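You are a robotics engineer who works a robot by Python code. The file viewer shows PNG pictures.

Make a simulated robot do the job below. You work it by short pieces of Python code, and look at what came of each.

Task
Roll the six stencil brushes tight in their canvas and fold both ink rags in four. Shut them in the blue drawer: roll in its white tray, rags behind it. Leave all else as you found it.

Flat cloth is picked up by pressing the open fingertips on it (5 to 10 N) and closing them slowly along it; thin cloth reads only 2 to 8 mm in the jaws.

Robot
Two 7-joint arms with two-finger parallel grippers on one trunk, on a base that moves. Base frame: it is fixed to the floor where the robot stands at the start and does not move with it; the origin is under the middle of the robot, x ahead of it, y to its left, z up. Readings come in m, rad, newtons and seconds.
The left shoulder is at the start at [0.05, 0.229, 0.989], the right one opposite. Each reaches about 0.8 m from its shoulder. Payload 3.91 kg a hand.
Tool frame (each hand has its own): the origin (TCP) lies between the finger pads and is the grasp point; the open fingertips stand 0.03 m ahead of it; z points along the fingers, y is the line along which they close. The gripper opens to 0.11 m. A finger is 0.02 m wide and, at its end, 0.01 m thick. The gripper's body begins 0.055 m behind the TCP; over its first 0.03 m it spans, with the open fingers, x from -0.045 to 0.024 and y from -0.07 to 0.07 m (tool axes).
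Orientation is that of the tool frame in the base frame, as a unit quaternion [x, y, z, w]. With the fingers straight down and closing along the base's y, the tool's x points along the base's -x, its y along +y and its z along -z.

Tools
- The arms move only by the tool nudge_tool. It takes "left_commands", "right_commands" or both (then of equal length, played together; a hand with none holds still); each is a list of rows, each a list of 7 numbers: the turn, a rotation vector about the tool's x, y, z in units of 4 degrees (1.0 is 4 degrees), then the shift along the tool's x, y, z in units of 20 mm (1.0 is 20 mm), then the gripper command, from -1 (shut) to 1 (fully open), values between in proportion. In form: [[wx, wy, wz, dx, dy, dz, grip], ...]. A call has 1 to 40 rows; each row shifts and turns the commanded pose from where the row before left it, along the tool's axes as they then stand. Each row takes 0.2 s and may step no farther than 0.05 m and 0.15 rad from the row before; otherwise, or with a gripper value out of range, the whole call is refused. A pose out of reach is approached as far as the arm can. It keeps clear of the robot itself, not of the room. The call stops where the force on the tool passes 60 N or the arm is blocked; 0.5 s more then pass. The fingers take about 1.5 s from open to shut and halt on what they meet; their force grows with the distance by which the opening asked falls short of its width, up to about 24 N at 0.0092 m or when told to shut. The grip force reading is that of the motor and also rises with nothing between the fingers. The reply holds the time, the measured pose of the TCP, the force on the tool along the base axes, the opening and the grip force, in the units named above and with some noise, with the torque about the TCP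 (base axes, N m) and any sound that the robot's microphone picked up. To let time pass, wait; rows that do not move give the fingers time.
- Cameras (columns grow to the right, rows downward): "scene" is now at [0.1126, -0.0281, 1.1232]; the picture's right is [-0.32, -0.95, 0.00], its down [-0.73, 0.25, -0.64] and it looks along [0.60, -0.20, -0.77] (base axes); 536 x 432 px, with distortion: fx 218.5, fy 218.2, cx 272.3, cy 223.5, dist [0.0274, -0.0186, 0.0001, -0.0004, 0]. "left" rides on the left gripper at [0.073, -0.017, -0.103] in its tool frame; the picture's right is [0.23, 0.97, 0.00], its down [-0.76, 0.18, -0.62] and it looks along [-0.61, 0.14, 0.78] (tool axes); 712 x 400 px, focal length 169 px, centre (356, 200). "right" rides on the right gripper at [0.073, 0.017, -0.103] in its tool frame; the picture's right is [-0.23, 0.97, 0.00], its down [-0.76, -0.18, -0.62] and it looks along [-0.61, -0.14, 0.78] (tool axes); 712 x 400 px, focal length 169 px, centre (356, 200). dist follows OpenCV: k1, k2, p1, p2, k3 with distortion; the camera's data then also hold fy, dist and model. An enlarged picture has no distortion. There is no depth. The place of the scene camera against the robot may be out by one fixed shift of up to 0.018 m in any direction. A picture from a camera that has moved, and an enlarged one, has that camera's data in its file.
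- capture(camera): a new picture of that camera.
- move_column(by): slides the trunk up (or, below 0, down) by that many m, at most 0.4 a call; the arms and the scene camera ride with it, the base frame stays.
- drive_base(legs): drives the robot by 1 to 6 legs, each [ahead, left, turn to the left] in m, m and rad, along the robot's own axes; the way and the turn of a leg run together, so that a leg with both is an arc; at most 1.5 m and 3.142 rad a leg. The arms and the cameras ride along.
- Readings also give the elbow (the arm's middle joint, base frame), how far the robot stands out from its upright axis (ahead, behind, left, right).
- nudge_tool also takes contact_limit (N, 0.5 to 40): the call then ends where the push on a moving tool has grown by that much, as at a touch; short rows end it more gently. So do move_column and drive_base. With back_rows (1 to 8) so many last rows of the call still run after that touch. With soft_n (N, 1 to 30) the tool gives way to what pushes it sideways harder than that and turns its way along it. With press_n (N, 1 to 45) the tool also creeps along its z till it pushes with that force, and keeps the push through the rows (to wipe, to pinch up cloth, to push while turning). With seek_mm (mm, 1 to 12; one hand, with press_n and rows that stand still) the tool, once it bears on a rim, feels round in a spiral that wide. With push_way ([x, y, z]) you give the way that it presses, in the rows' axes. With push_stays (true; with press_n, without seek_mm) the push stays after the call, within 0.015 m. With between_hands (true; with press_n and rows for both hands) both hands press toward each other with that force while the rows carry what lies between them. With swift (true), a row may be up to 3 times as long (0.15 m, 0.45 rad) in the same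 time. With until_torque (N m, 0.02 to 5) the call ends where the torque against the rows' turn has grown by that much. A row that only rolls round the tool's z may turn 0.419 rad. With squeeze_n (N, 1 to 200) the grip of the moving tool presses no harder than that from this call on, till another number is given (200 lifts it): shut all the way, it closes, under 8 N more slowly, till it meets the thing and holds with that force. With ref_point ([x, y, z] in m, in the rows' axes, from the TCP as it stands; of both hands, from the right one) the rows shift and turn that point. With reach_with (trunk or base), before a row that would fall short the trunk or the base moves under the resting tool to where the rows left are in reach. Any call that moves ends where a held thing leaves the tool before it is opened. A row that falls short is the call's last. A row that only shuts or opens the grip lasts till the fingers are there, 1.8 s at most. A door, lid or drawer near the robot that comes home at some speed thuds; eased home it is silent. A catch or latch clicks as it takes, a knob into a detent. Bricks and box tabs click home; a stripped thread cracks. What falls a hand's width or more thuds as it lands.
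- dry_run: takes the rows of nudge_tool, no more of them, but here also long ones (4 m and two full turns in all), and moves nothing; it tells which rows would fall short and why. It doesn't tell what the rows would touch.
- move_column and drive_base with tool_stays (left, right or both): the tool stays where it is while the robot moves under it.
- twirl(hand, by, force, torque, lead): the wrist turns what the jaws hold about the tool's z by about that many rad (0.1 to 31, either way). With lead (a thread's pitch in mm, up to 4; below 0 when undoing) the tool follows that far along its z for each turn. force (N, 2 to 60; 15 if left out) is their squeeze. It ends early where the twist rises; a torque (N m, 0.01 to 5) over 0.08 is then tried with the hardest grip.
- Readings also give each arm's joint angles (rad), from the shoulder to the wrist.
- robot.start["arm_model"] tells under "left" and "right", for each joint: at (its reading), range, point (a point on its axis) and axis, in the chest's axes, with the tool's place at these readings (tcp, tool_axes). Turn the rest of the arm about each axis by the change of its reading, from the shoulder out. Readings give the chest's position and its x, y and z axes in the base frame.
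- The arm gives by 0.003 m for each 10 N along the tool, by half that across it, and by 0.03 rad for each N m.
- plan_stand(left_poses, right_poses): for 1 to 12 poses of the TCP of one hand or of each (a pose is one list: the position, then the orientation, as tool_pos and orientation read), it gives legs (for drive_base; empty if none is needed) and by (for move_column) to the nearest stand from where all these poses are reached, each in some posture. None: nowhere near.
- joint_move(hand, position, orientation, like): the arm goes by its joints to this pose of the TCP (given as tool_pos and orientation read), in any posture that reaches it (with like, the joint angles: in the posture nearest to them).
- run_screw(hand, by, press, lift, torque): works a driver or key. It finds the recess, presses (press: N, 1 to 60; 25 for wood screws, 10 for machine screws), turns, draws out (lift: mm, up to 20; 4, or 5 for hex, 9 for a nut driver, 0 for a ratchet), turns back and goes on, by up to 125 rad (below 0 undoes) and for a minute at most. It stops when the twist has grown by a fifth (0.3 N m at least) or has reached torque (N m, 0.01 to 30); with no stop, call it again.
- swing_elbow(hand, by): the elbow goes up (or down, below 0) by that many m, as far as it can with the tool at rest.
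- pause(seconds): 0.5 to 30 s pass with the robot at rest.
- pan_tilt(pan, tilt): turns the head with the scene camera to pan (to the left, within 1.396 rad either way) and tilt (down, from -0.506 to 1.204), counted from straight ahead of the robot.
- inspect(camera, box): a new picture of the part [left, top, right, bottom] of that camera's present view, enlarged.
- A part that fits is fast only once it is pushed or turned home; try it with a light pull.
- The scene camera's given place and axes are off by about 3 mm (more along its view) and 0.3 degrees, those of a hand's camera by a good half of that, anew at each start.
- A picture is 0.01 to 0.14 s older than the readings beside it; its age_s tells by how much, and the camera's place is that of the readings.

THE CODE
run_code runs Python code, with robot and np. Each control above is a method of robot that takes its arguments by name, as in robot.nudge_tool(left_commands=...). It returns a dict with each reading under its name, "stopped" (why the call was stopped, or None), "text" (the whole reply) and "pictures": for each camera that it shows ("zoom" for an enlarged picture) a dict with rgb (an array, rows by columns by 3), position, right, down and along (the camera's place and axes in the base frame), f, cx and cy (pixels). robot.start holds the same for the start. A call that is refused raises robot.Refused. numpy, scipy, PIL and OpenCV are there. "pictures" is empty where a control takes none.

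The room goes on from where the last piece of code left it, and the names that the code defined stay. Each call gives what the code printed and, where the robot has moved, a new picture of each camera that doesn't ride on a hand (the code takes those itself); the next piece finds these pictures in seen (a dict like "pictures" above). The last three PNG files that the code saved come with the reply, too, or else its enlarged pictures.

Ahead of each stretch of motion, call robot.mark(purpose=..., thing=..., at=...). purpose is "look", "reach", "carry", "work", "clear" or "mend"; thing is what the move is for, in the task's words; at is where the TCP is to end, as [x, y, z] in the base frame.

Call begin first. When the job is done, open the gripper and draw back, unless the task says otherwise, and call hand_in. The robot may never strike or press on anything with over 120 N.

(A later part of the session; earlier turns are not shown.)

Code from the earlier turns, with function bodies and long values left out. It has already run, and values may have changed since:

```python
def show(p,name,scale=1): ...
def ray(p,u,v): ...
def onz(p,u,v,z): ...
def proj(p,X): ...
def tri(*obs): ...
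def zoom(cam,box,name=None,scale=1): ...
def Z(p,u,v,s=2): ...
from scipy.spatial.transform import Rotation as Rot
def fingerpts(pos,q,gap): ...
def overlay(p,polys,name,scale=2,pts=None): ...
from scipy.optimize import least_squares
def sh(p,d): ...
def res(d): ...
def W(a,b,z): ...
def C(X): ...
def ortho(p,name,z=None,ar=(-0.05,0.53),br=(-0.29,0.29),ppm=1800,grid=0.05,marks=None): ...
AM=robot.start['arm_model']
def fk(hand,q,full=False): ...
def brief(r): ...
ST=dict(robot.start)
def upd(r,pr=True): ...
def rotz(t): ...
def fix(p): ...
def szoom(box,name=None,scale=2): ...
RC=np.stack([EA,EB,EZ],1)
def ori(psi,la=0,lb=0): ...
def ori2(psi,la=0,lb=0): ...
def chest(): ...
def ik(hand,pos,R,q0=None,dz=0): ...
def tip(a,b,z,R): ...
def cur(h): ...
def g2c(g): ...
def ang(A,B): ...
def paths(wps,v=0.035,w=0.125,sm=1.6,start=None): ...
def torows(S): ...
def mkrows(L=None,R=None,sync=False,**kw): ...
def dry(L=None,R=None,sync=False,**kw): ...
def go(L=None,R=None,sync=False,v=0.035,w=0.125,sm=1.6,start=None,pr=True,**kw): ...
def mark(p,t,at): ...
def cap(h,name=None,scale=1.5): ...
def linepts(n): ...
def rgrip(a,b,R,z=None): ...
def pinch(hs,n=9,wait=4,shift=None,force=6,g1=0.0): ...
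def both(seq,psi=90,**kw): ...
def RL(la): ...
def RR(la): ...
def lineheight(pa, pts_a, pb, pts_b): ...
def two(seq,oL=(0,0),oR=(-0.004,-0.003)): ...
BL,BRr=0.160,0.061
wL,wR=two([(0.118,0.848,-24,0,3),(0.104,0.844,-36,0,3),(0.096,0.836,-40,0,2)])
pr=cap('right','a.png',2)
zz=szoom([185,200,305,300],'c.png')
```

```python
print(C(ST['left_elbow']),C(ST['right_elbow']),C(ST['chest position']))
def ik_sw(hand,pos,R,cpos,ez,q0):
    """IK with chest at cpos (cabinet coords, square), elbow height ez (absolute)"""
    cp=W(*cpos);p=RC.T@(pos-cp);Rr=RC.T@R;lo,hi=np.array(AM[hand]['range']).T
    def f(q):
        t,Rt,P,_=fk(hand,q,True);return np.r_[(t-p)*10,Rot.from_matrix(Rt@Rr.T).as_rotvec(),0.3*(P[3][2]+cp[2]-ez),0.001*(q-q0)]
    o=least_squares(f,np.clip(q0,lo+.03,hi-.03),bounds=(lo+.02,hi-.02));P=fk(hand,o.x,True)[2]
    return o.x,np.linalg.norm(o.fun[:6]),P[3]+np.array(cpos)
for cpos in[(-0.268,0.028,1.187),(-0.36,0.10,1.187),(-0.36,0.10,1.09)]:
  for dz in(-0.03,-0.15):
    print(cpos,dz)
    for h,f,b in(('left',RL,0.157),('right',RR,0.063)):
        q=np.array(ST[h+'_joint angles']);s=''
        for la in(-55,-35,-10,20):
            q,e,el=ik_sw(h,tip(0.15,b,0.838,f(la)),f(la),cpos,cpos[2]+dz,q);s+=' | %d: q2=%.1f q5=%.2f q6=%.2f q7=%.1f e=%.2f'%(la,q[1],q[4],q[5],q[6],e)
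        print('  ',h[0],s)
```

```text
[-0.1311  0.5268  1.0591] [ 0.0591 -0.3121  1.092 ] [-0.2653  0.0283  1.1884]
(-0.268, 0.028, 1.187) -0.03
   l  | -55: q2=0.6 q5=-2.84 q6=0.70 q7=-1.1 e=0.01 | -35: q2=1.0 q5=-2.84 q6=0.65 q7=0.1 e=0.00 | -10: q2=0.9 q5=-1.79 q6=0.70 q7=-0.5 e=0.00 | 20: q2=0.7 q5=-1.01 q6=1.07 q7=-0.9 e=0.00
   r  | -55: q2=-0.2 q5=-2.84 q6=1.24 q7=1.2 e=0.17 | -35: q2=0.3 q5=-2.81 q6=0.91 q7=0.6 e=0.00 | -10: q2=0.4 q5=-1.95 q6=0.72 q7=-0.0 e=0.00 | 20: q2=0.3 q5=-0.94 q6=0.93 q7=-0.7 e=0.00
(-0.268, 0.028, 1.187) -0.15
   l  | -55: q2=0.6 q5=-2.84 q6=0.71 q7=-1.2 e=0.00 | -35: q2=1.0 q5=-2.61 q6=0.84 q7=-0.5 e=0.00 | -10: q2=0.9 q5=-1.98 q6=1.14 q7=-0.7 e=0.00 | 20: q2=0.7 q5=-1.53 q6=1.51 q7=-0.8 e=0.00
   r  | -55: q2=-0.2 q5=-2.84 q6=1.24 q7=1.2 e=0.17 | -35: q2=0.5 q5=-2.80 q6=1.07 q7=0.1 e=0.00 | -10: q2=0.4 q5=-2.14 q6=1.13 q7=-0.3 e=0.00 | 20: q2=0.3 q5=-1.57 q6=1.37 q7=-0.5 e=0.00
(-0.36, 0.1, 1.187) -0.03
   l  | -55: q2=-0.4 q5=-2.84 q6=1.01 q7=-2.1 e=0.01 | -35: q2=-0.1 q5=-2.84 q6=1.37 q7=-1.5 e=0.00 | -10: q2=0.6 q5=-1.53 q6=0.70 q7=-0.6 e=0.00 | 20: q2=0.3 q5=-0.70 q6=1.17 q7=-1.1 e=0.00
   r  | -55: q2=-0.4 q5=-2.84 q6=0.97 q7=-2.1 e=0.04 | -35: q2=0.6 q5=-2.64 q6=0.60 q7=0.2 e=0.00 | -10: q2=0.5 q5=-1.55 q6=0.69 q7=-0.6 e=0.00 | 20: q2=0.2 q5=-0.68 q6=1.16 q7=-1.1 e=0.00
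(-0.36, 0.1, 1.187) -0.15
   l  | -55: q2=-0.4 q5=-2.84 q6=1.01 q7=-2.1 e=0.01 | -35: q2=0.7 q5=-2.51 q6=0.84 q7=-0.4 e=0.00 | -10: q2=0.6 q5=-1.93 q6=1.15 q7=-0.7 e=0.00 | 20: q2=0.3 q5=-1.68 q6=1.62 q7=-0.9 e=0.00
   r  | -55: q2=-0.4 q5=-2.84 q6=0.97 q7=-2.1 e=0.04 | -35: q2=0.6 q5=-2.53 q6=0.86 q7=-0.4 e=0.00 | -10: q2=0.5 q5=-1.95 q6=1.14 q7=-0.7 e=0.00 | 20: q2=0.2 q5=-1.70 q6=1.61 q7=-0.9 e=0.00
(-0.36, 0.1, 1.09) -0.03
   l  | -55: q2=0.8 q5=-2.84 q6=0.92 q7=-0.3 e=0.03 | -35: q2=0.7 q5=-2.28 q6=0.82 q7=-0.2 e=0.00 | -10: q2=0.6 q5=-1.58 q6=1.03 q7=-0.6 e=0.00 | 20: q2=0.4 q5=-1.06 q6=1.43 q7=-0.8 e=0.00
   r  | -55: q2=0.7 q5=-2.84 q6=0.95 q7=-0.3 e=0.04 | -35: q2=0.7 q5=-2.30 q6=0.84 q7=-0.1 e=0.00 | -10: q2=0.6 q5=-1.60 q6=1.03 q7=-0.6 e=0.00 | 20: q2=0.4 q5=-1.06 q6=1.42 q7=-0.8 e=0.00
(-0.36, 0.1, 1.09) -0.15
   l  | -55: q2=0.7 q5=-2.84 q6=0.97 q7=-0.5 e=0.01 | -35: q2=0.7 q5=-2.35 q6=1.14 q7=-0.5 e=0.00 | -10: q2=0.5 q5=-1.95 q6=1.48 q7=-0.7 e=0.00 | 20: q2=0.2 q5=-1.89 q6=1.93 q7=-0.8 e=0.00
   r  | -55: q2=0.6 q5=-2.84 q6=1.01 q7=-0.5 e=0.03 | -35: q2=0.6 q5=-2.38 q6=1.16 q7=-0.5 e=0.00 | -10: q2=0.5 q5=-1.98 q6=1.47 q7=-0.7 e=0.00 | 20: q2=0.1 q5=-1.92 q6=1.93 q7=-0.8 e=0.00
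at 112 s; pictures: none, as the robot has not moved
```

```python
for cpos in[(-0.36,0.10,1.0),(-0.40,0.10,1.0),(-0.40,0.10,1.05),(-0.43,0.10,1.0)]:
  for dz in(-0.03,0.05):
    print(cpos,dz)
    for h,f,b in(('right',RR,0.063),):
        q=np.array([1.5,0.6,-1.6,1.6,-2,1,0]);s=''
        for la in(-55,-45,-10,20):
            q,e,el=ik_sw(h,tip(0.14,b,0.838,f(la)),f(la),cpos,cpos[2]+dz,q);s+=' | %d: q4=%.1f q5=%.2f q6=%.2f q7=%.1f e=%.2f'%(la,q[3],q[4],q[5],q[6],e)
        print('  ',h[0],s)
print(ST['trunk travel left (down, up)'])
```

```text
(-0.36, 0.1, 1.0) -0.03
   r  | -55: q4=2.2 q5=-2.67 q6=1.03 q7=-0.0 e=0.00 | -45: q4=2.2 q5=-2.37 q6=1.05 q7=-0.2 e=0.00 | -10: q4=1.7 q5=-1.60 q6=1.33 q7=-0.5 e=0.00 | 20: q4=1.2 q5=-1.23 q6=1.67 q7=-0.6 e=0.00
(-0.36, 0.1, 1.0) 0.05
   r  | -55: q4=2.2 q5=-2.72 q6=0.91 q7=0.3 e=0.00 | -45: q4=2.2 q5=-2.37 q6=0.86 q7=0.1 e=0.00 | -10: q4=1.7 q5=-1.35 q6=1.04 q7=-0.5 e=0.00 | 20: q4=1.2 q5=-0.79 q6=1.41 q7=-0.8 e=0.00
(-0.4, 0.1, 1.0) -0.03
   r  | -55: q4=2.1 q5=-2.62 q6=0.93 q7=-0.1 e=0.00 | -45: q4=2.0 q5=-2.31 q6=0.98 q7=-0.3 e=0.00 | -10: q4=1.5 q5=-1.59 q6=1.34 q7=-0.6 e=0.00 | 20: q4=0.9 q5=-1.34 q6=1.76 q7=-0.8 e=0.00
(-0.4, 0.1, 1.0) 0.05
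   r  | -55: q4=2.1 q5=-2.67 q6=0.80 q7=0.2 e=0.00 | -45: q4=2.0 q5=-2.30 q6=0.77 q7=-0.0 e=0.00 | -10: q4=1.5 q5=-1.28 q6=1.05 q7=-0.7 e=0.00 | 20: q4=0.9 q5=-0.70 q6=1.50 q7=-0.9 e=0.00
(-0.4, 0.1, 1.05) -0.03
   r  | -55: q4=2.0 q5=-2.80 q6=0.85 q7=0.1 e=0.00 | -45: q4=2.0 q5=-2.45 q6=0.86 q7=-0.1 e=0.00 | -10: q4=1.5 q5=-1.57 q6=1.17 q7=-0.6 e=0.00 | 20: q4=0.9 q5=-1.18 q6=1.60 q7=-0.9 e=0.00
(-0.4, 0.1, 1.05) 0.05
   r  | -55: q4=2.0 q5=-2.84 q6=0.79 q7=0.3 e=0.00 | -45: q4=2.0 q5=-2.51 q6=0.67 q7=0.2 e=0.00 | -10: q4=1.5 q5=-1.25 q6=0.89 q7=-0.7 e=0.00 | 20: q4=0.9 q5=-0.49 q6=1.36 q7=-1.1 e=0.00
(-0.43, 0.1, 1.0) -0.03
   r  | -55: q4=2.0 q5=-2.57 q6=0.87 q7=-0.2 e=0.00 | -45: q4=1.9 q5=-2.26 q6=0.93 q7=-0.3 e=0.00 | -10: q4=1.4 q5=-1.59 q6=1.35 q7=-0.7 e=0.00 | 20: q4=0.6 q5=-1.69 q6=1.89 q7=-0.9 e=0.00
(-0.43, 0.1, 1.0) 0.05
   r  | -55: q4=2.0 q5=-2.63 q6=0.72 q7=0.2 e=0.00 | -45: q4=1.9 q5=-2.23 q6=0.71 q7=-0.1 e=0.00 | -10: q4=1.4 q5=-1.22 q6=1.07 q7=-0.8 e=0.00 | 20: q4=0.6 q5=-0.45 q6=1.59 q7=-1.1 e=0.00
[-0.408, 0.095]
at 112 s; pictures: none, as the robot has not moved
```

```python
mark('mend','canvas: arms at their joint ends',tip(0.098,BRr,0.853,RR(-32)))
go(*two([(0.103,0.855,-32,0,2)]),sync=True,sm=1)
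x0,y0,h0=ST['robot x, y, heading'];d=rotz(h0).T@(W(-0.395,0.10,0)-np.array([x0,y0,0]));print(d)
r=upd(robot.drive_base(legs=[[float(d[0]),float(d[1]),0.0]],tool_stays='both'))
print(C(ST['left_elbow']),C(ST['right_elbow']),C(ST['chest position']))
```

```text
rows 3 t=112.6 stop None
  l tip [0.1034 0.1604 0.8533] err [ 0.5  0.4 -1.7] 0.3deg F [ 0.  -1.6 -0.4] gap 0.0021 gf 24.4 q [ 0.64  1.11 -1.27  2.36 -2.64  0.88 -0.31]
  r tip [0.0996 0.0611 0.8492] err [ 0.9  0.3 -2.6] 0.7deg F [-0.2  1.1 -0.2] gap 0.0015 gf 23.6 q [ 1.29  0.43 -1.95  2.18 -2.77  1.11  0.42]
   ["left joints allow a turn about the tool's z of: [3.142, -4.538]", "right joints allow a turn about the tool's z of: [3.142, -4.189]"]
[-0.1267  0.0722  0.    ]
t=116.2 stop=None
 l C=[0.0894 0.172  0.8763] F=[-0.3 -2.  -0.3] gap=0.0019 gf=23.8 q=[ 0.86  0.7  -1.25  1.9  -2.42  0.96 -0.49]
 r C=[0.0849 0.0473 0.8724] F=[-0.4  1.9  0.2] gap=0.0015 gf=24.5 q=[ 1.48  0.61 -2.02  1.9  -2.49  0.66  0.11]
[-0.1493  0.5134  1.029 ] [-0.0777 -0.2909  1.154 ] [-0.3917  0.0991  1.1873]
at 116 s; pictures: scene
```

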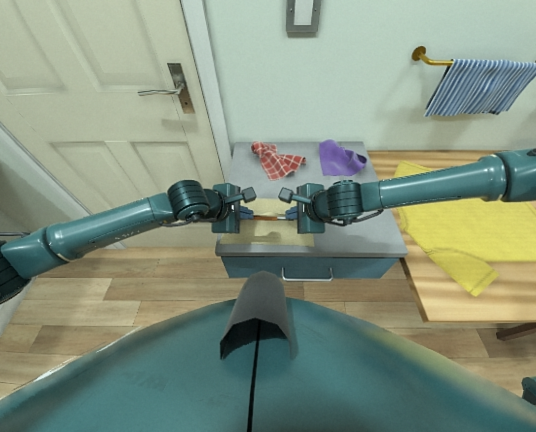

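```python
zcal=szoom([195,120,425,300]);ortho(zcal,'c.png')
r=upd(robot.move_column(by=-0.17,tool_stays='both'))
print(C(ST['left_elbow']),C(ST['right_elbow']),C(ST['chest position']))
pr=cap('right','a.png',2);pl=cap('left','b.png',2)
```

```text
t=119.3 stop=None
 l C=[0.0889 0.172  0.8776] F=[-0.1 -0.5 -0.3] gap=0.0019 gf=23.6 q=[ 1.18  0.7  -1.09  2.05 -2.08  1.3  -0.46]
 r C=[0.0852 0.0476 0.8733] F=[-0.3  0.6  0. ] gap=0.0015 gf=24.2 q=[ 1.91  0.67 -1.95  2.05 -1.92  0.79 -0.12]
[-0.1101  0.5162  0.9311] [-0.0989 -0.3075  1.0941] [-0.3923  0.0994  1.0166]
at 119 s; pictures: scene, c.png, a.png, b.png
```

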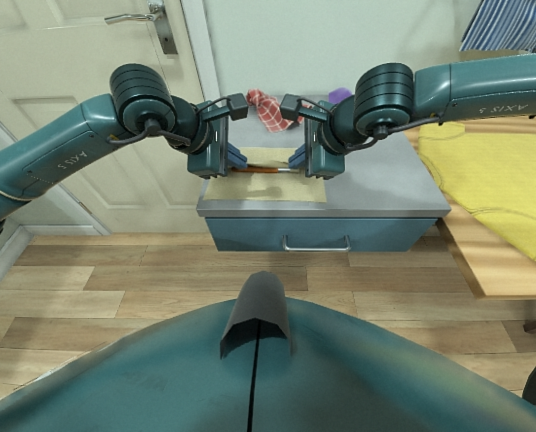

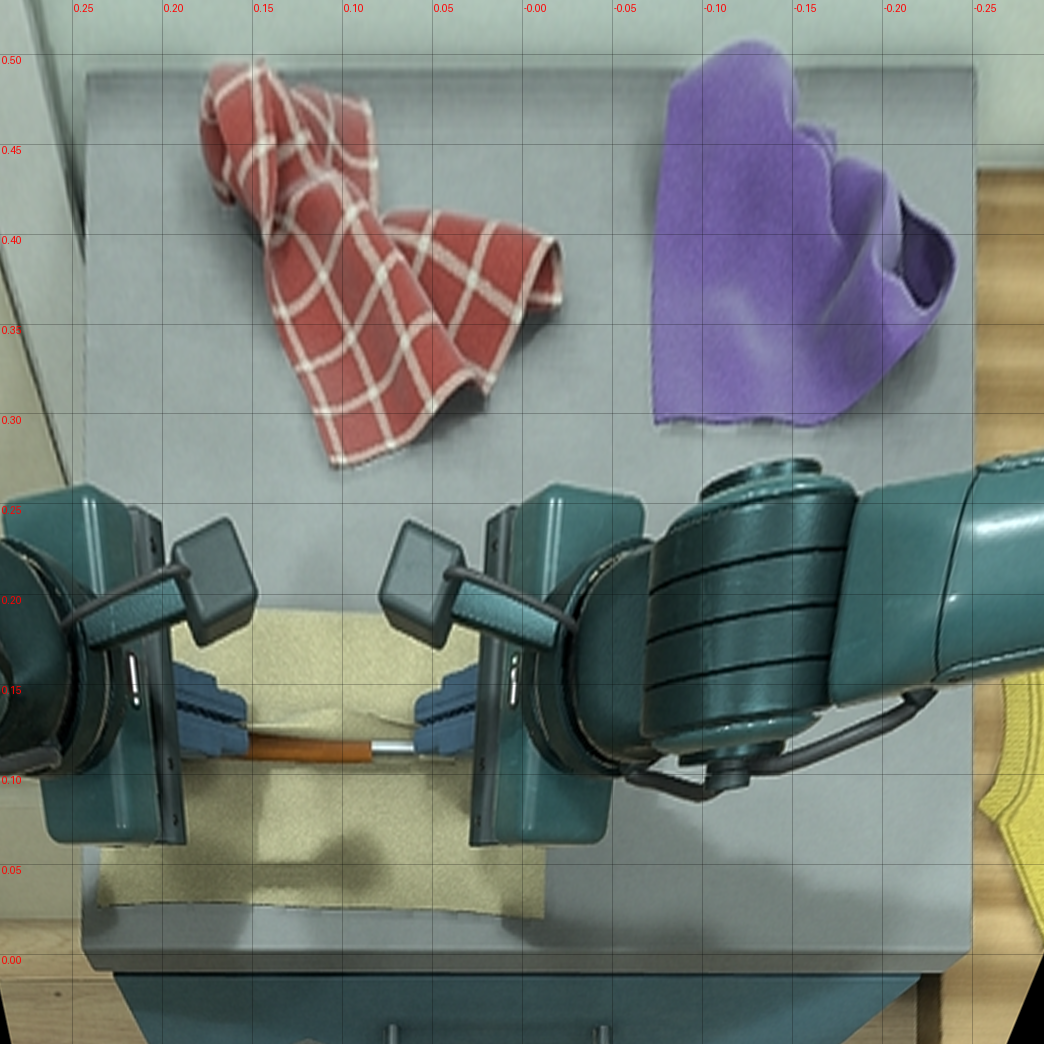

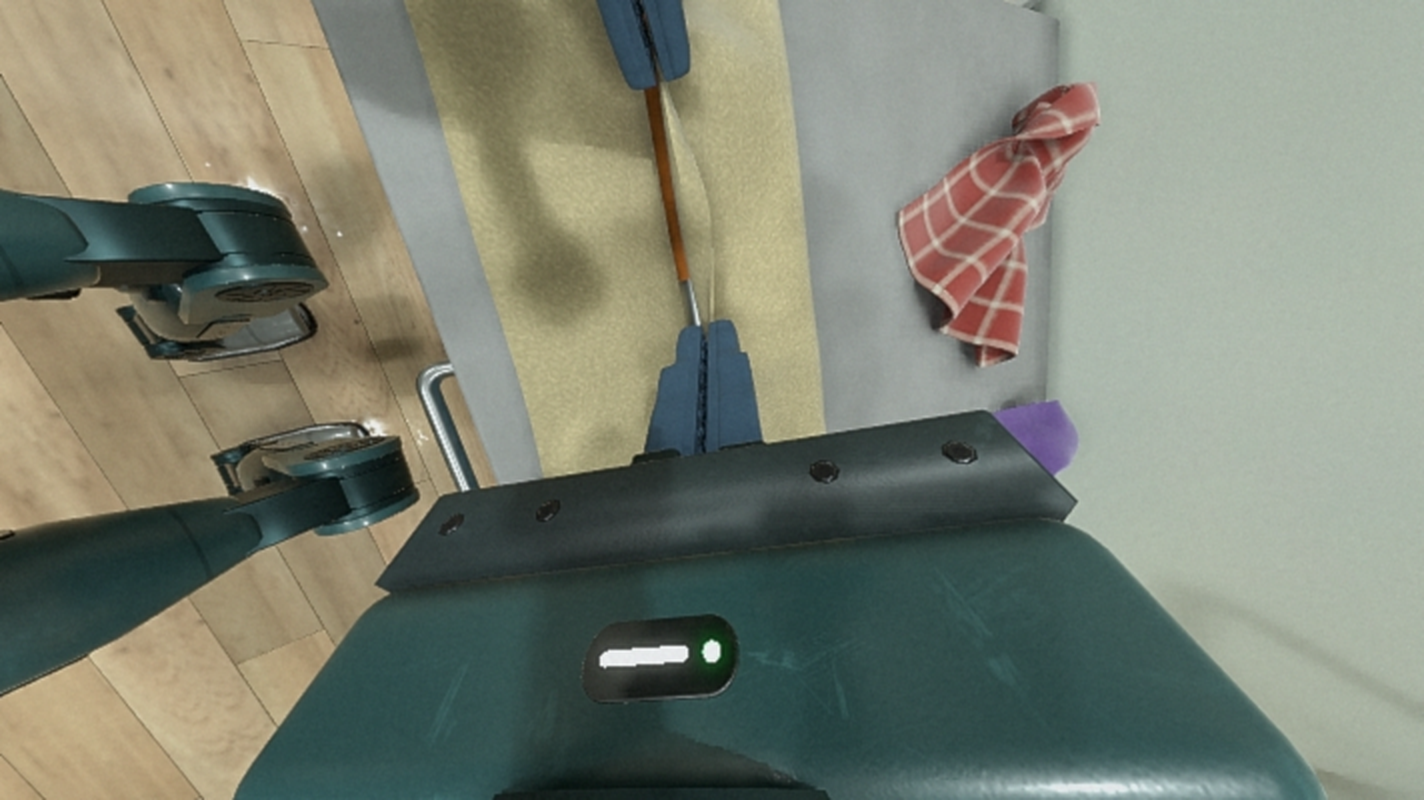

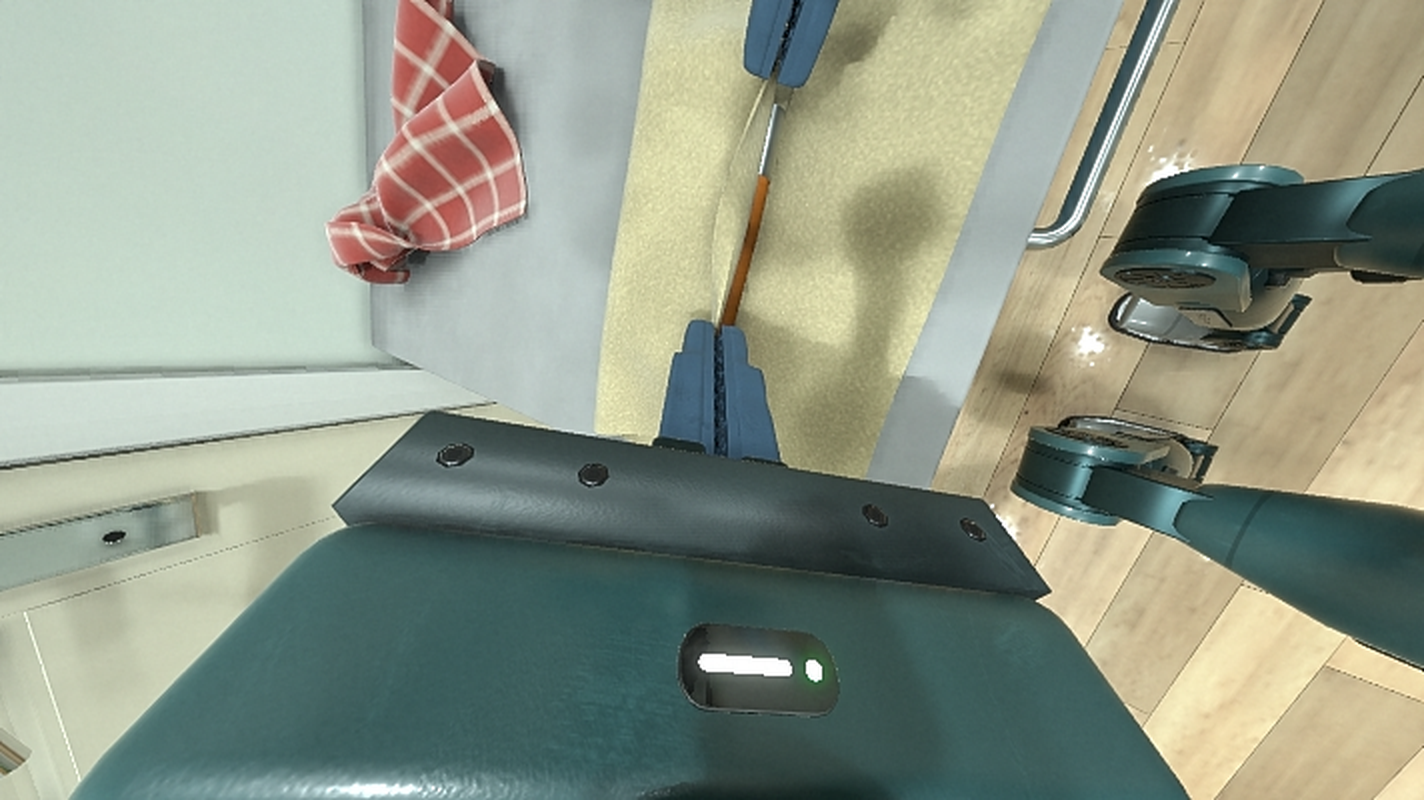

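```python
SB=[200,125,335,215]
zz=szoom(SB,'c.png')
zl=zoom('left',[290,0,450,220],'a.png',1.5)
print('orange',lineheight(zz,[(450,450),(560,452)],pl,[(762,180),(730,322)]))
for h in('left','right'):
    p,Rm=cur(h);print(C(p+0.03*Rm[:,2]))
```

```text
orange [[0.1106 0.1324 0.8215 0.3974]
 [0.1104 0.1015 0.821  0.5412]]
[0.1032 0.1594 0.8544]
[0.0995 0.0601 0.85  ]
at 119 s; pictures: c.png, a.png
```

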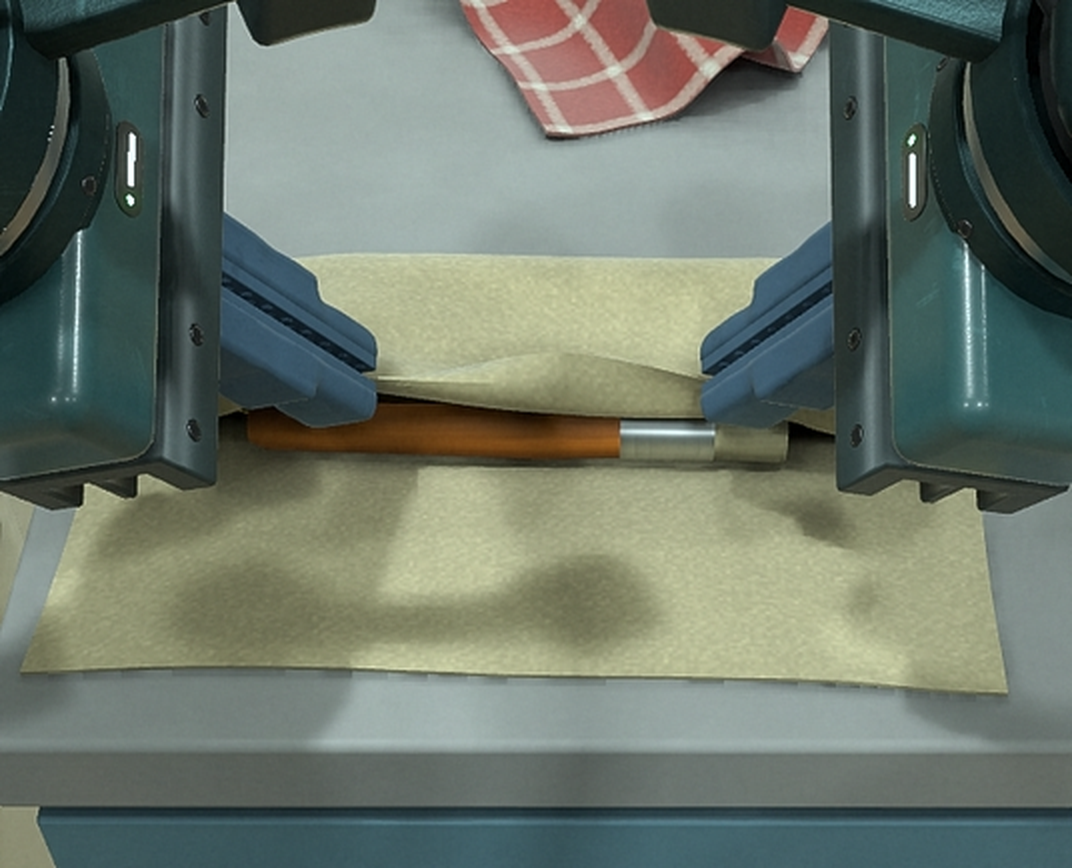

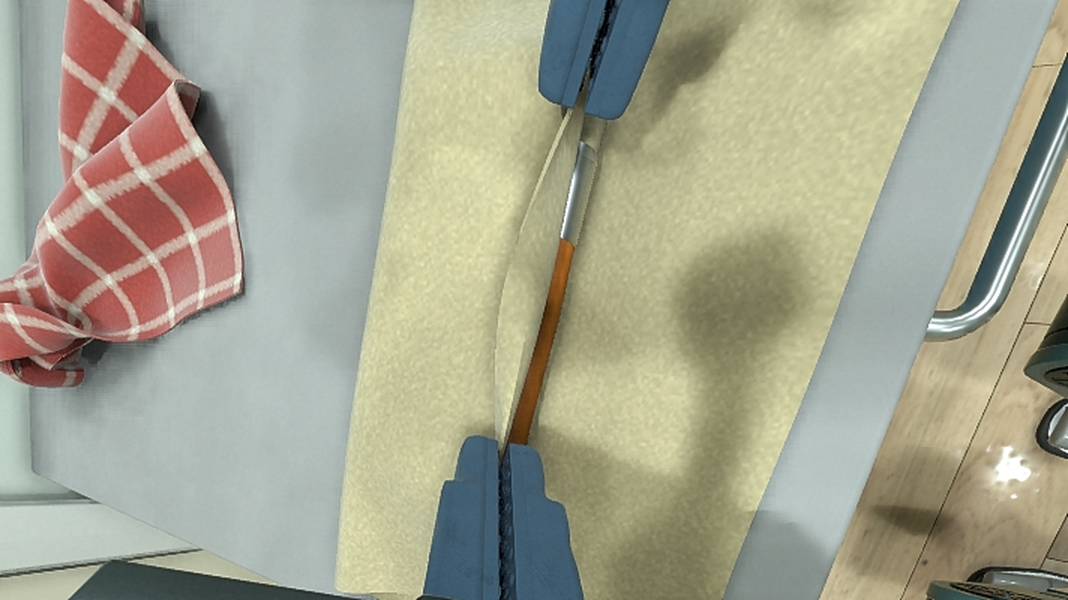

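```python
def ok(L=None,R=None,sync=False,**kw):
    rows,S=mkrows(L,R,sync,**{k:x for k,x in kw.items() if k in('v','w','sm','start')})
    t=robot.dry_run(**{k:x[:40] for k,x in rows.items()})['text']
    if 'every row is in reach' in t: return True
    print('DRY:',t);return False
def gok(L=None,R=None,sync=False,**kw):
    if not ok(L,R,sync,**kw): raise RuntimeError('out of reach')
    return go(L,R,sync,**kw)
BL,BRr=0.1595,0.060
mark('work','canvas: draw the hem over the front brush',tip(0.084,BRr,0.833,RR(-44)))
gok(*two([(0.094,0.854,-42,0,3),(0.086,0.847,-46,0,2),(0.086,0.8365,-44,0,2)]),sync=True,sm=1)
pr=cap('right','a.png',2);pl=cap('left','b.png',2);zz=szoom(SB,'c.png')
```

```text
rows 8 t=121.5 stop None
  l tip [0.0859 0.1594 0.8353] err [-0.1 -0.1 -1.3] 0.2deg F [-0.  -0.4  0. ] gap 0.0019 gf 24.1 q [ 1.05  0.77 -1.14  2.24 -2.43  1.19 -0.36]
  r tip [0.0815 0.06   0.8324] err [-0.5 -0.1 -1.2] 0.3deg F [-0.3  0.3 -0.1] gap 0.0015 gf 24.5 q [ 1.79  0.72 -1.96  2.23 -2.47  0.87  0.19]
   ["left joints allow a turn about the tool's z of: [3.84, -4.189]", "right joints allow a turn about the tool's z of: [4.189, -4.014]"]
at 122 s; pictures: scene, a.png, b.png, c.png
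```

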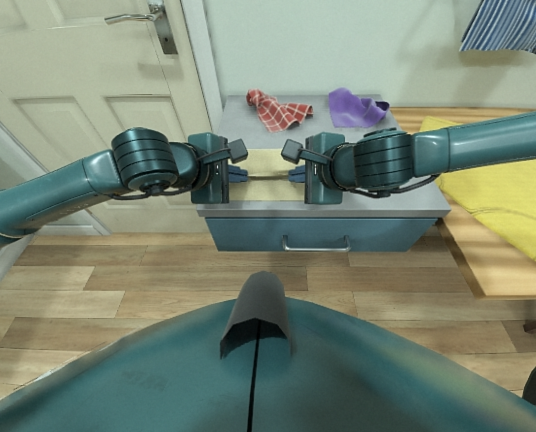

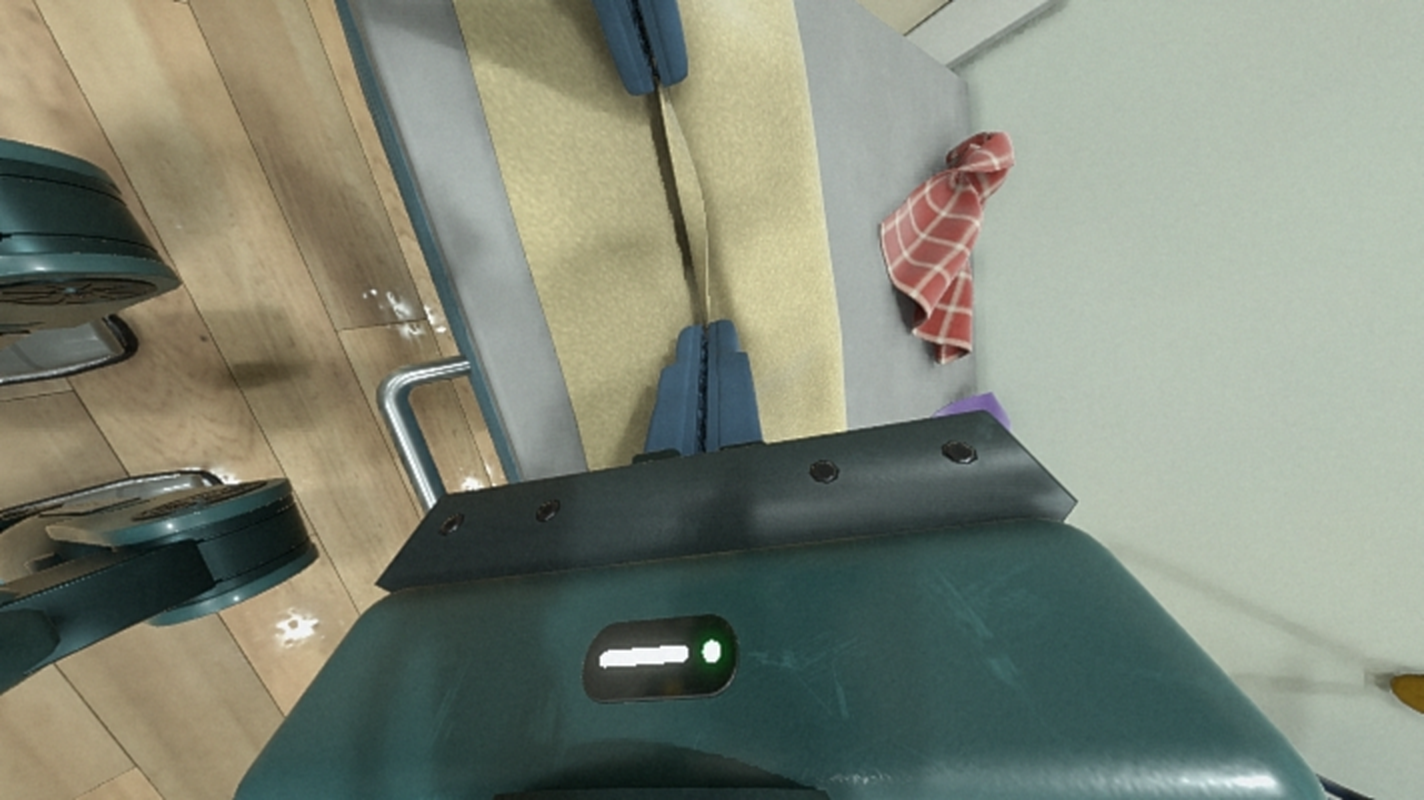

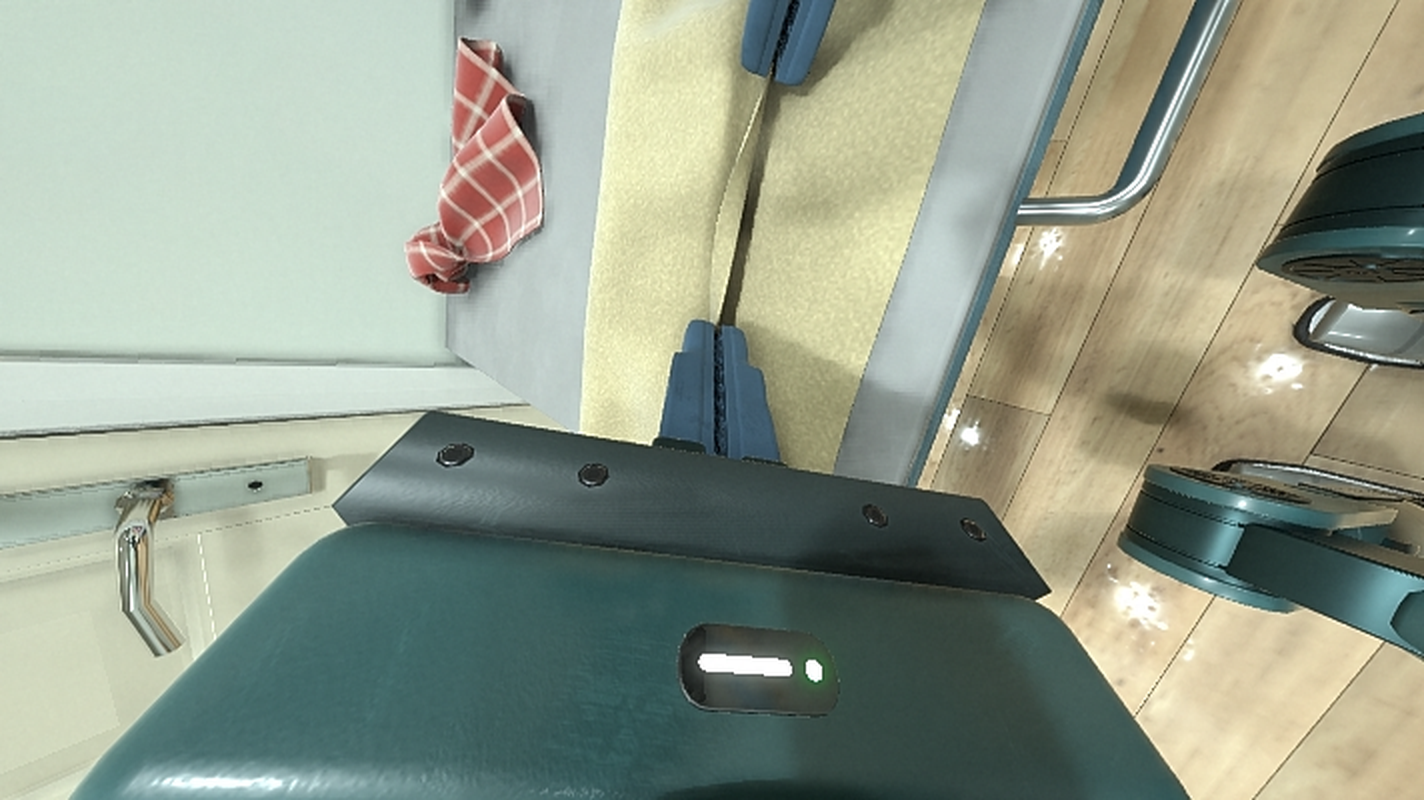

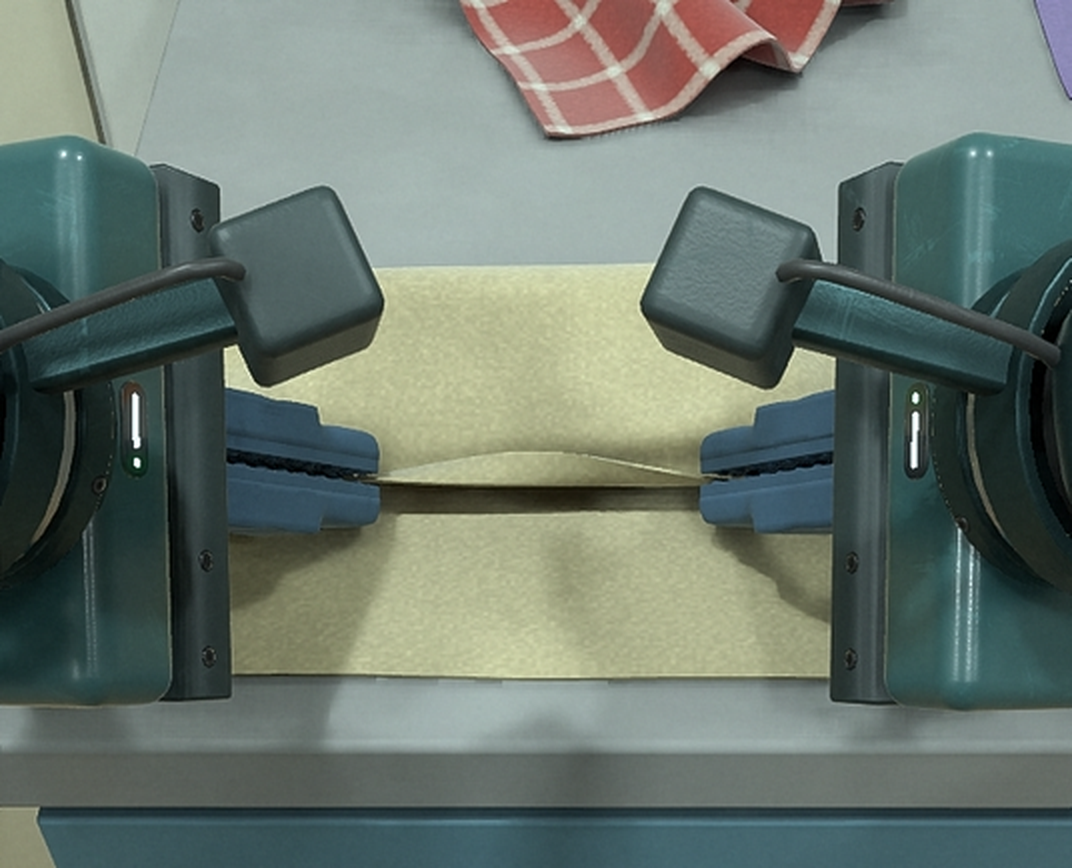

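```python
def az(p,u,v,zs=(0.822,0.84,0.86)): return [np.round(C(onz(*Z(p,u,v),z))[[0,1]],4) for z in zs]
print('scene rear',az(zz,520,264));print('left rear',az(pl,592,250),C(pl['position']));print('right rear',az(pr,832,230),C(pr['position']))
print('crease',lineheight(zz,[(450,485),(540,485),(620,485)],pl,[(763,105),(748,190),(735,260),(722,322)]))
print('hem edge',lineheight(zz,[(450,464),(540,452),(620,460)],pl,[(768,85),(742,140),(720,205),(712,250),(713,320)]))
zl=zoom('left',[280,0,440,220],'a.png',1.5);zr=zoom('right',[290,0,450,220],'b.png',1.5)
```

```text
scene rear [array([0.1976, 0.1145]), array([0.1714, 0.1135]), array([0.1422, 0.1124])]
left rear [array([0.2098, 0.1202]), array([0.1804, 0.1243]), array([0.1478, 0.1287])] [-0.0077  0.1501  0.9553]
right rear [array([0.2029, 0.1109]), array([0.1735, 0.1052]), array([0.1409, 0.0989])] [-0.0113  0.0695  0.9533]
crease [[0.0865 0.1308 0.83   0.1024]
 [0.0877 0.1067 0.829  0.1034]
 [0.0894 0.085  0.8275 0.1172]]
hem edge [[0.0997 0.1316 0.826  0.2013]
 [0.1023 0.1069 0.828  0.1156]
 [0.1032 0.0848 0.8245 0.0865]]
at 122 s; pictures: a.png, b.png
```

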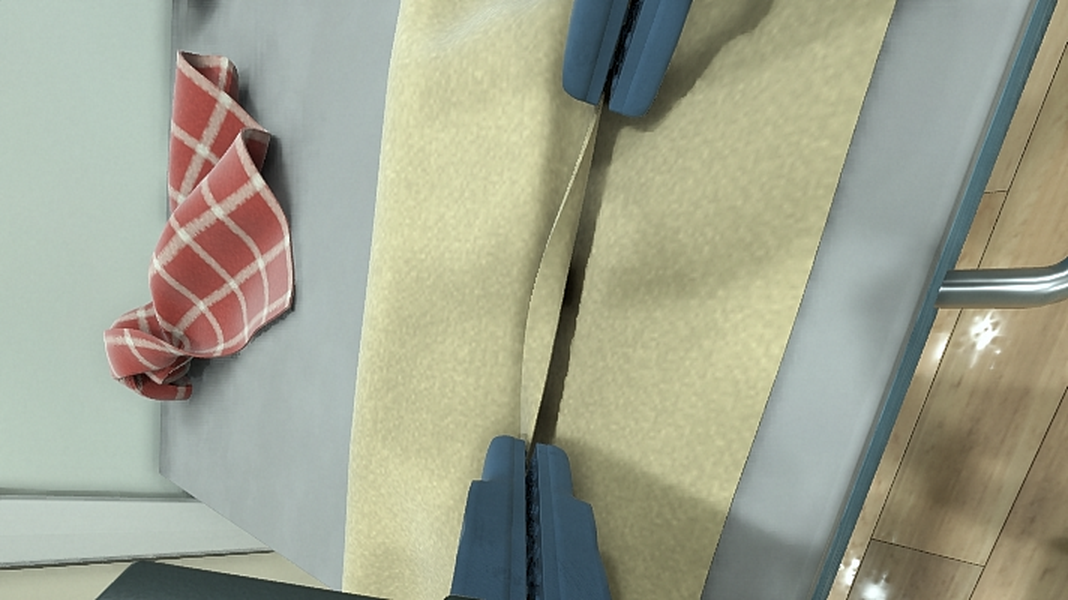

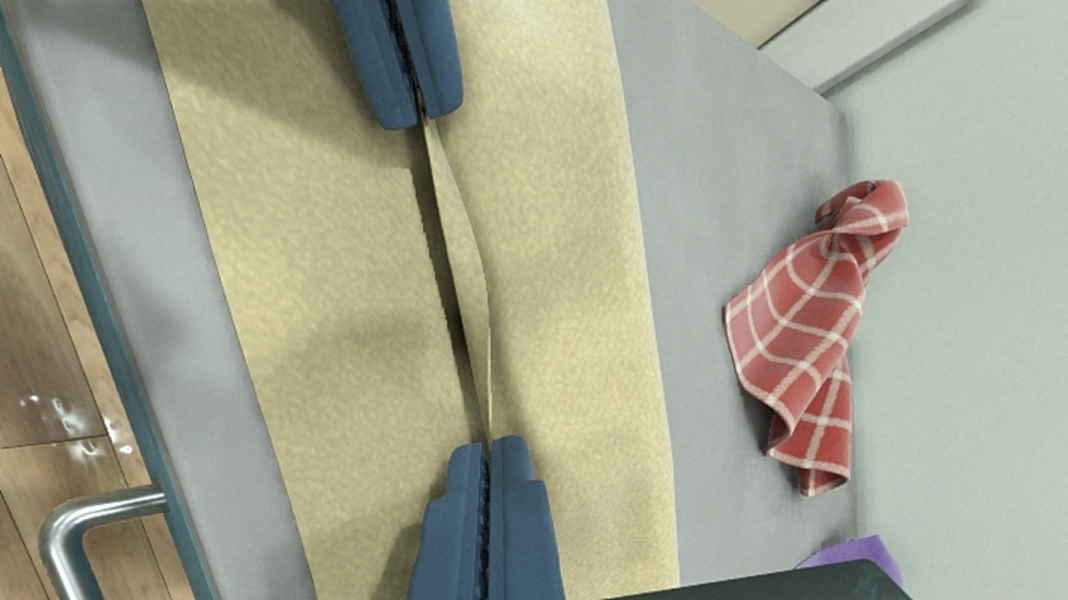

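```python
mark('clear','canvas hem',tip(0.06,BRr,0.86,RR(-44)))
gok(*two([(0.085,0.838,-44,0.009,2),(0.0845,0.839,-44,0.010,1)]),sync=True,sm=0,pr=False)
mark('reach','canvas bundle',tip(0.135,BRr,0.865,RR(0)))
BL,BRr=0.155,0.064
gok(*two([(0.068,0.862,-42,0.014,2),(0.105,0.882,-22,0.06,3),(0.137,0.868,0,0.088,3)]),sync=True)
pr=cap('right','a.png',2);pl=cap('left','b.png',2);zz=szoom(SB,'c.png')
```

```text
rows 10 t=125.1 stop None
  l tip [0.1365 0.1554 0.8686] err [-0.7  0.5  0.5] 0.4deg F [-0.1 -0.4 -0.2] gap 0.0892 gf 0.1 q [ 1.34  0.45 -1.03  1.43 -1.58  1.61 -0.65]
  r tip [0.1325 0.0637 0.8643] err [-0.6 -0.3 -0.7] 0.3deg F [-0.3 -0.   0. ] gap 0.0888 gf 0.1 q [ 1.8   0.49 -1.77  1.44 -1.08  1.17 -0.72]
   ["left joints allow a turn about the tool's z of: [2.269, -3.665]", "right joints allow a turn about the tool's z of: [4.189, -2.269]"]
at 125 s; pictures: scene, a.png, b.png, c.png
```

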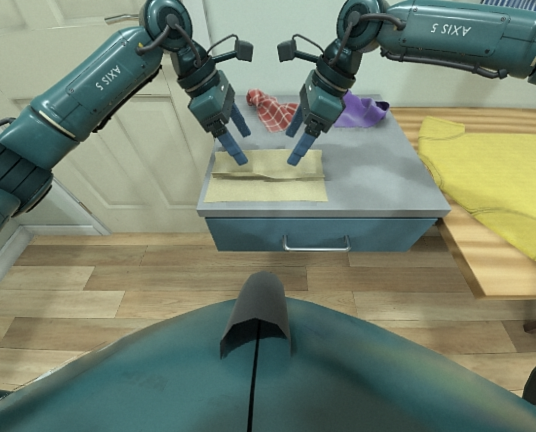

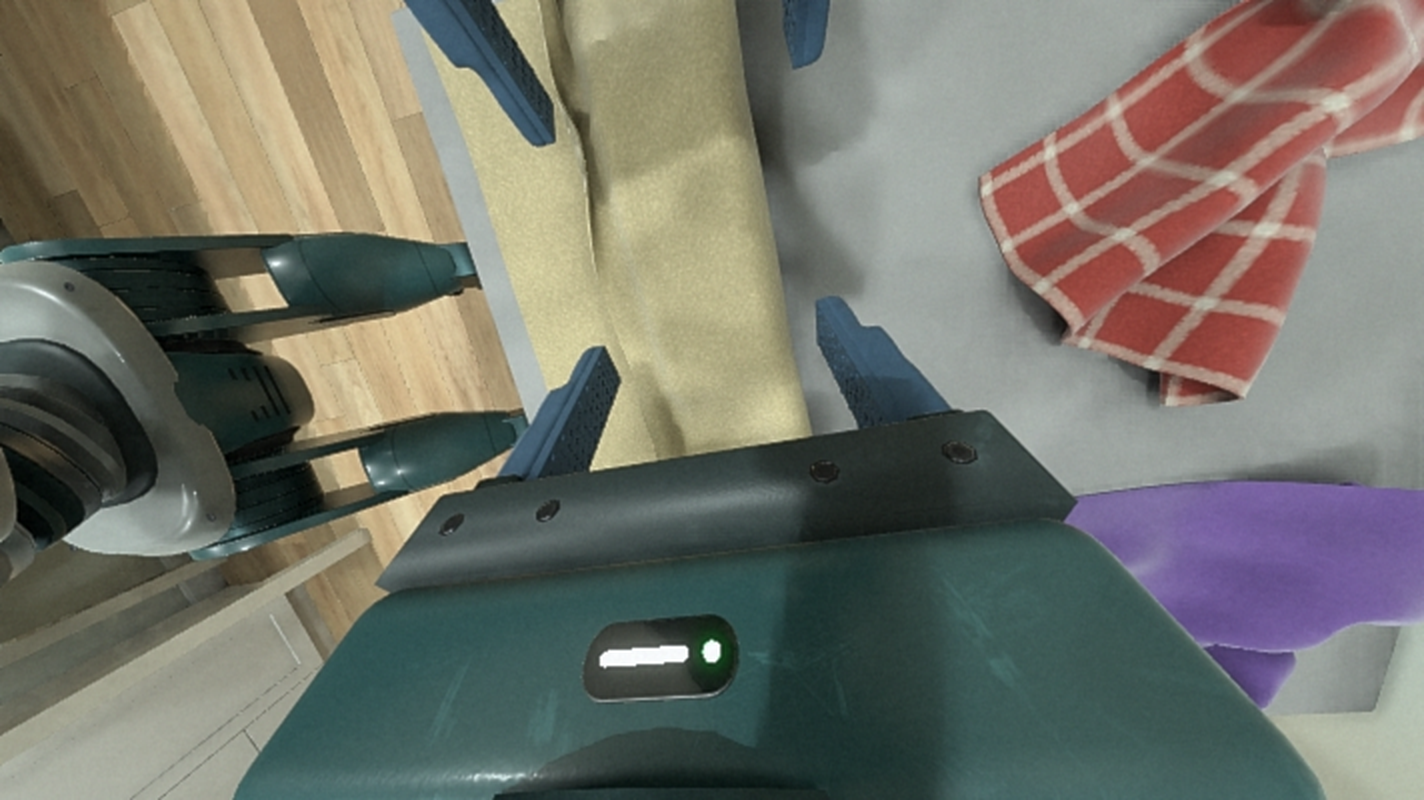

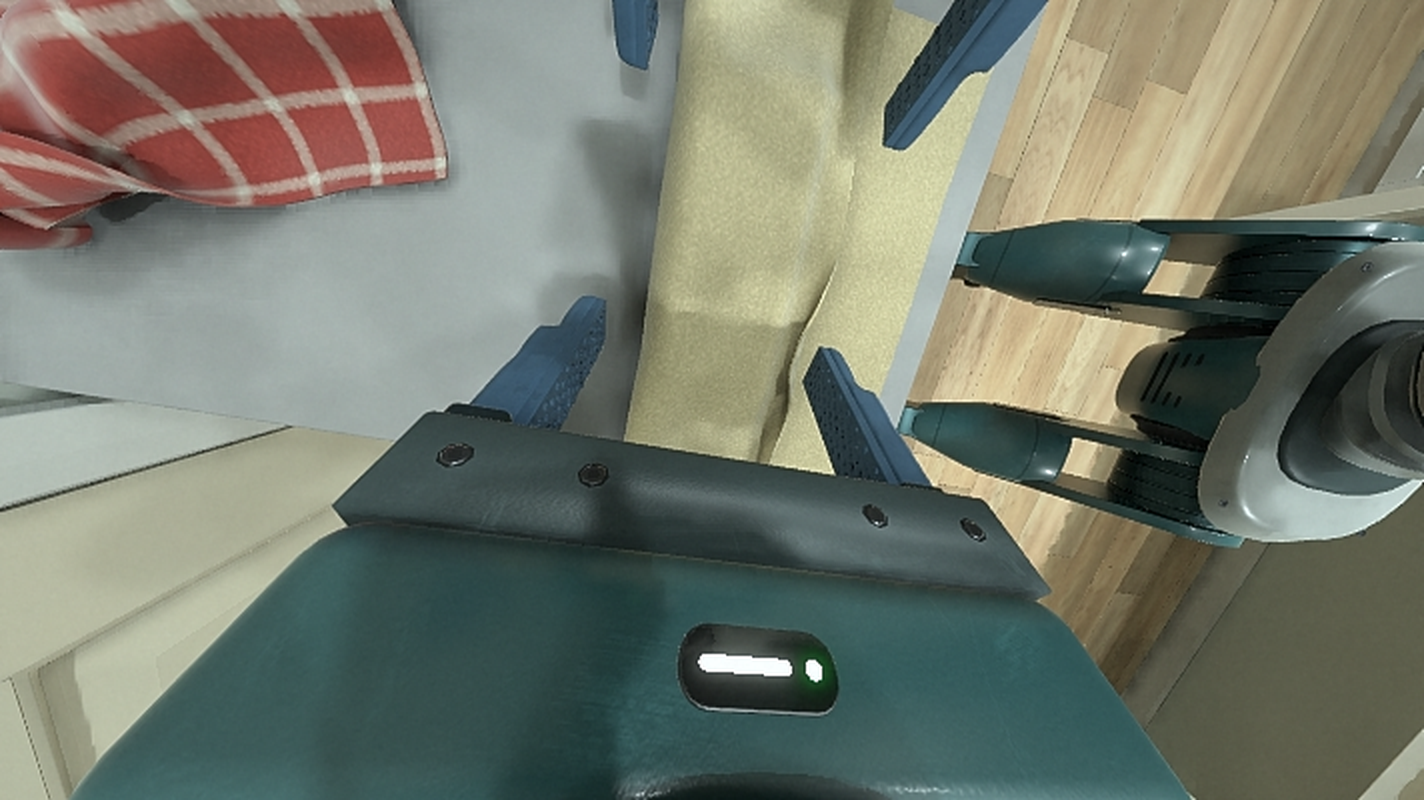

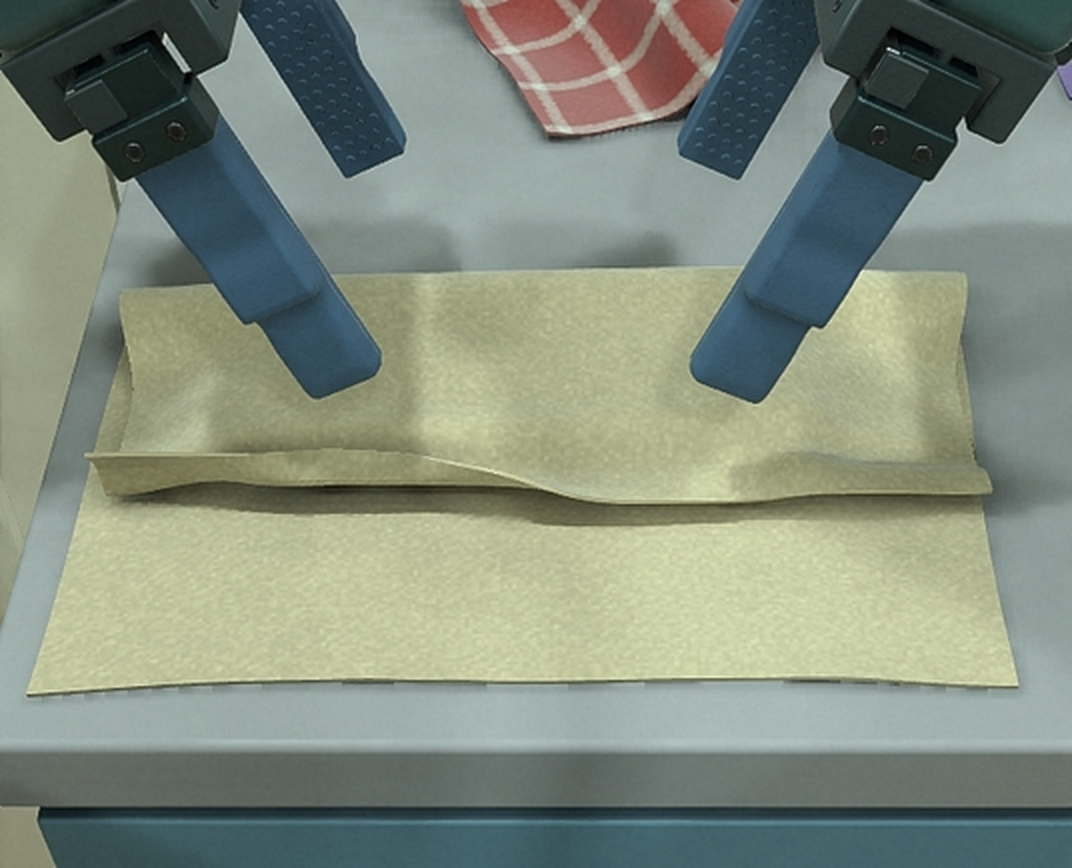

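```python
print('hem edge L',lineheight(zz,[(200,455),(300,451),(400,454),(500,473),(600,502),(700,503)],pl,[(884,0),(872,100),(856,155),(849,210),(836,265),(810,325),(791,375),(786,425),(768,462)]))
print('crease at z .828',[C(onz(*Z(zz,u,v),0.828)) for u,v in[(110,494),(300,484),(450,486),(850,493)]])
print('rear L',[C(onz(*Z(pl,u,v),0.833)) for u,v in[(680,40),(660,200),(645,310),(627,440)]])
print('rear R',[C(onz(*Z(pr,u,v),0.83)) for u,v in[(738,40),(768,220),(808,435)]])
print('scene rear',az(zz,300,274),az(zz,700,268))
zl=zoom('left',[300,0,460,240],'a.png',1.5);zr=zoom('right',[260,0,420,240],'b.png',1.5)
```

```text
hem edge L [[0.0836 0.1955 0.8425 0.2112]
 [0.0864 0.1697 0.8415 0.1905]
 [0.0853 0.1433 0.8415 0.2422]
 [0.0802 0.1169 0.8395 0.2245]
 [0.0763 0.0907 0.833  0.3093]
 [0.0776 0.0641 0.8315 0.0851]]
crease at z .828 [array([0.0849, 0.2224, 0.828 ]), array([0.0889, 0.1716, 0.828 ]), array([0.0882, 0.131 , 0.828 ]), array([0.0856, 0.0232, 0.828 ])]
rear L [array([0.1743, 0.0277, 0.833 ]), array([0.1721, 0.0935, 0.833 ]), array([0.171 , 0.1467, 0.833 ]), array([0.1695, 0.2202, 0.833 ])]
rear R [array([0.1676, 0.1921, 0.83  ]), array([0.1681, 0.1168, 0.83  ]), array([0.1712, 0.0019, 0.83  ])]
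scene rear [array([0.1922, 0.1823]), array([0.1662, 0.1775]), array([0.1373, 0.1722])] [array([0.1955, 0.0587]), array([0.1693, 0.0608]), array([0.1402, 0.0632])]
at 125 s; pictures: a.png, b.png
```

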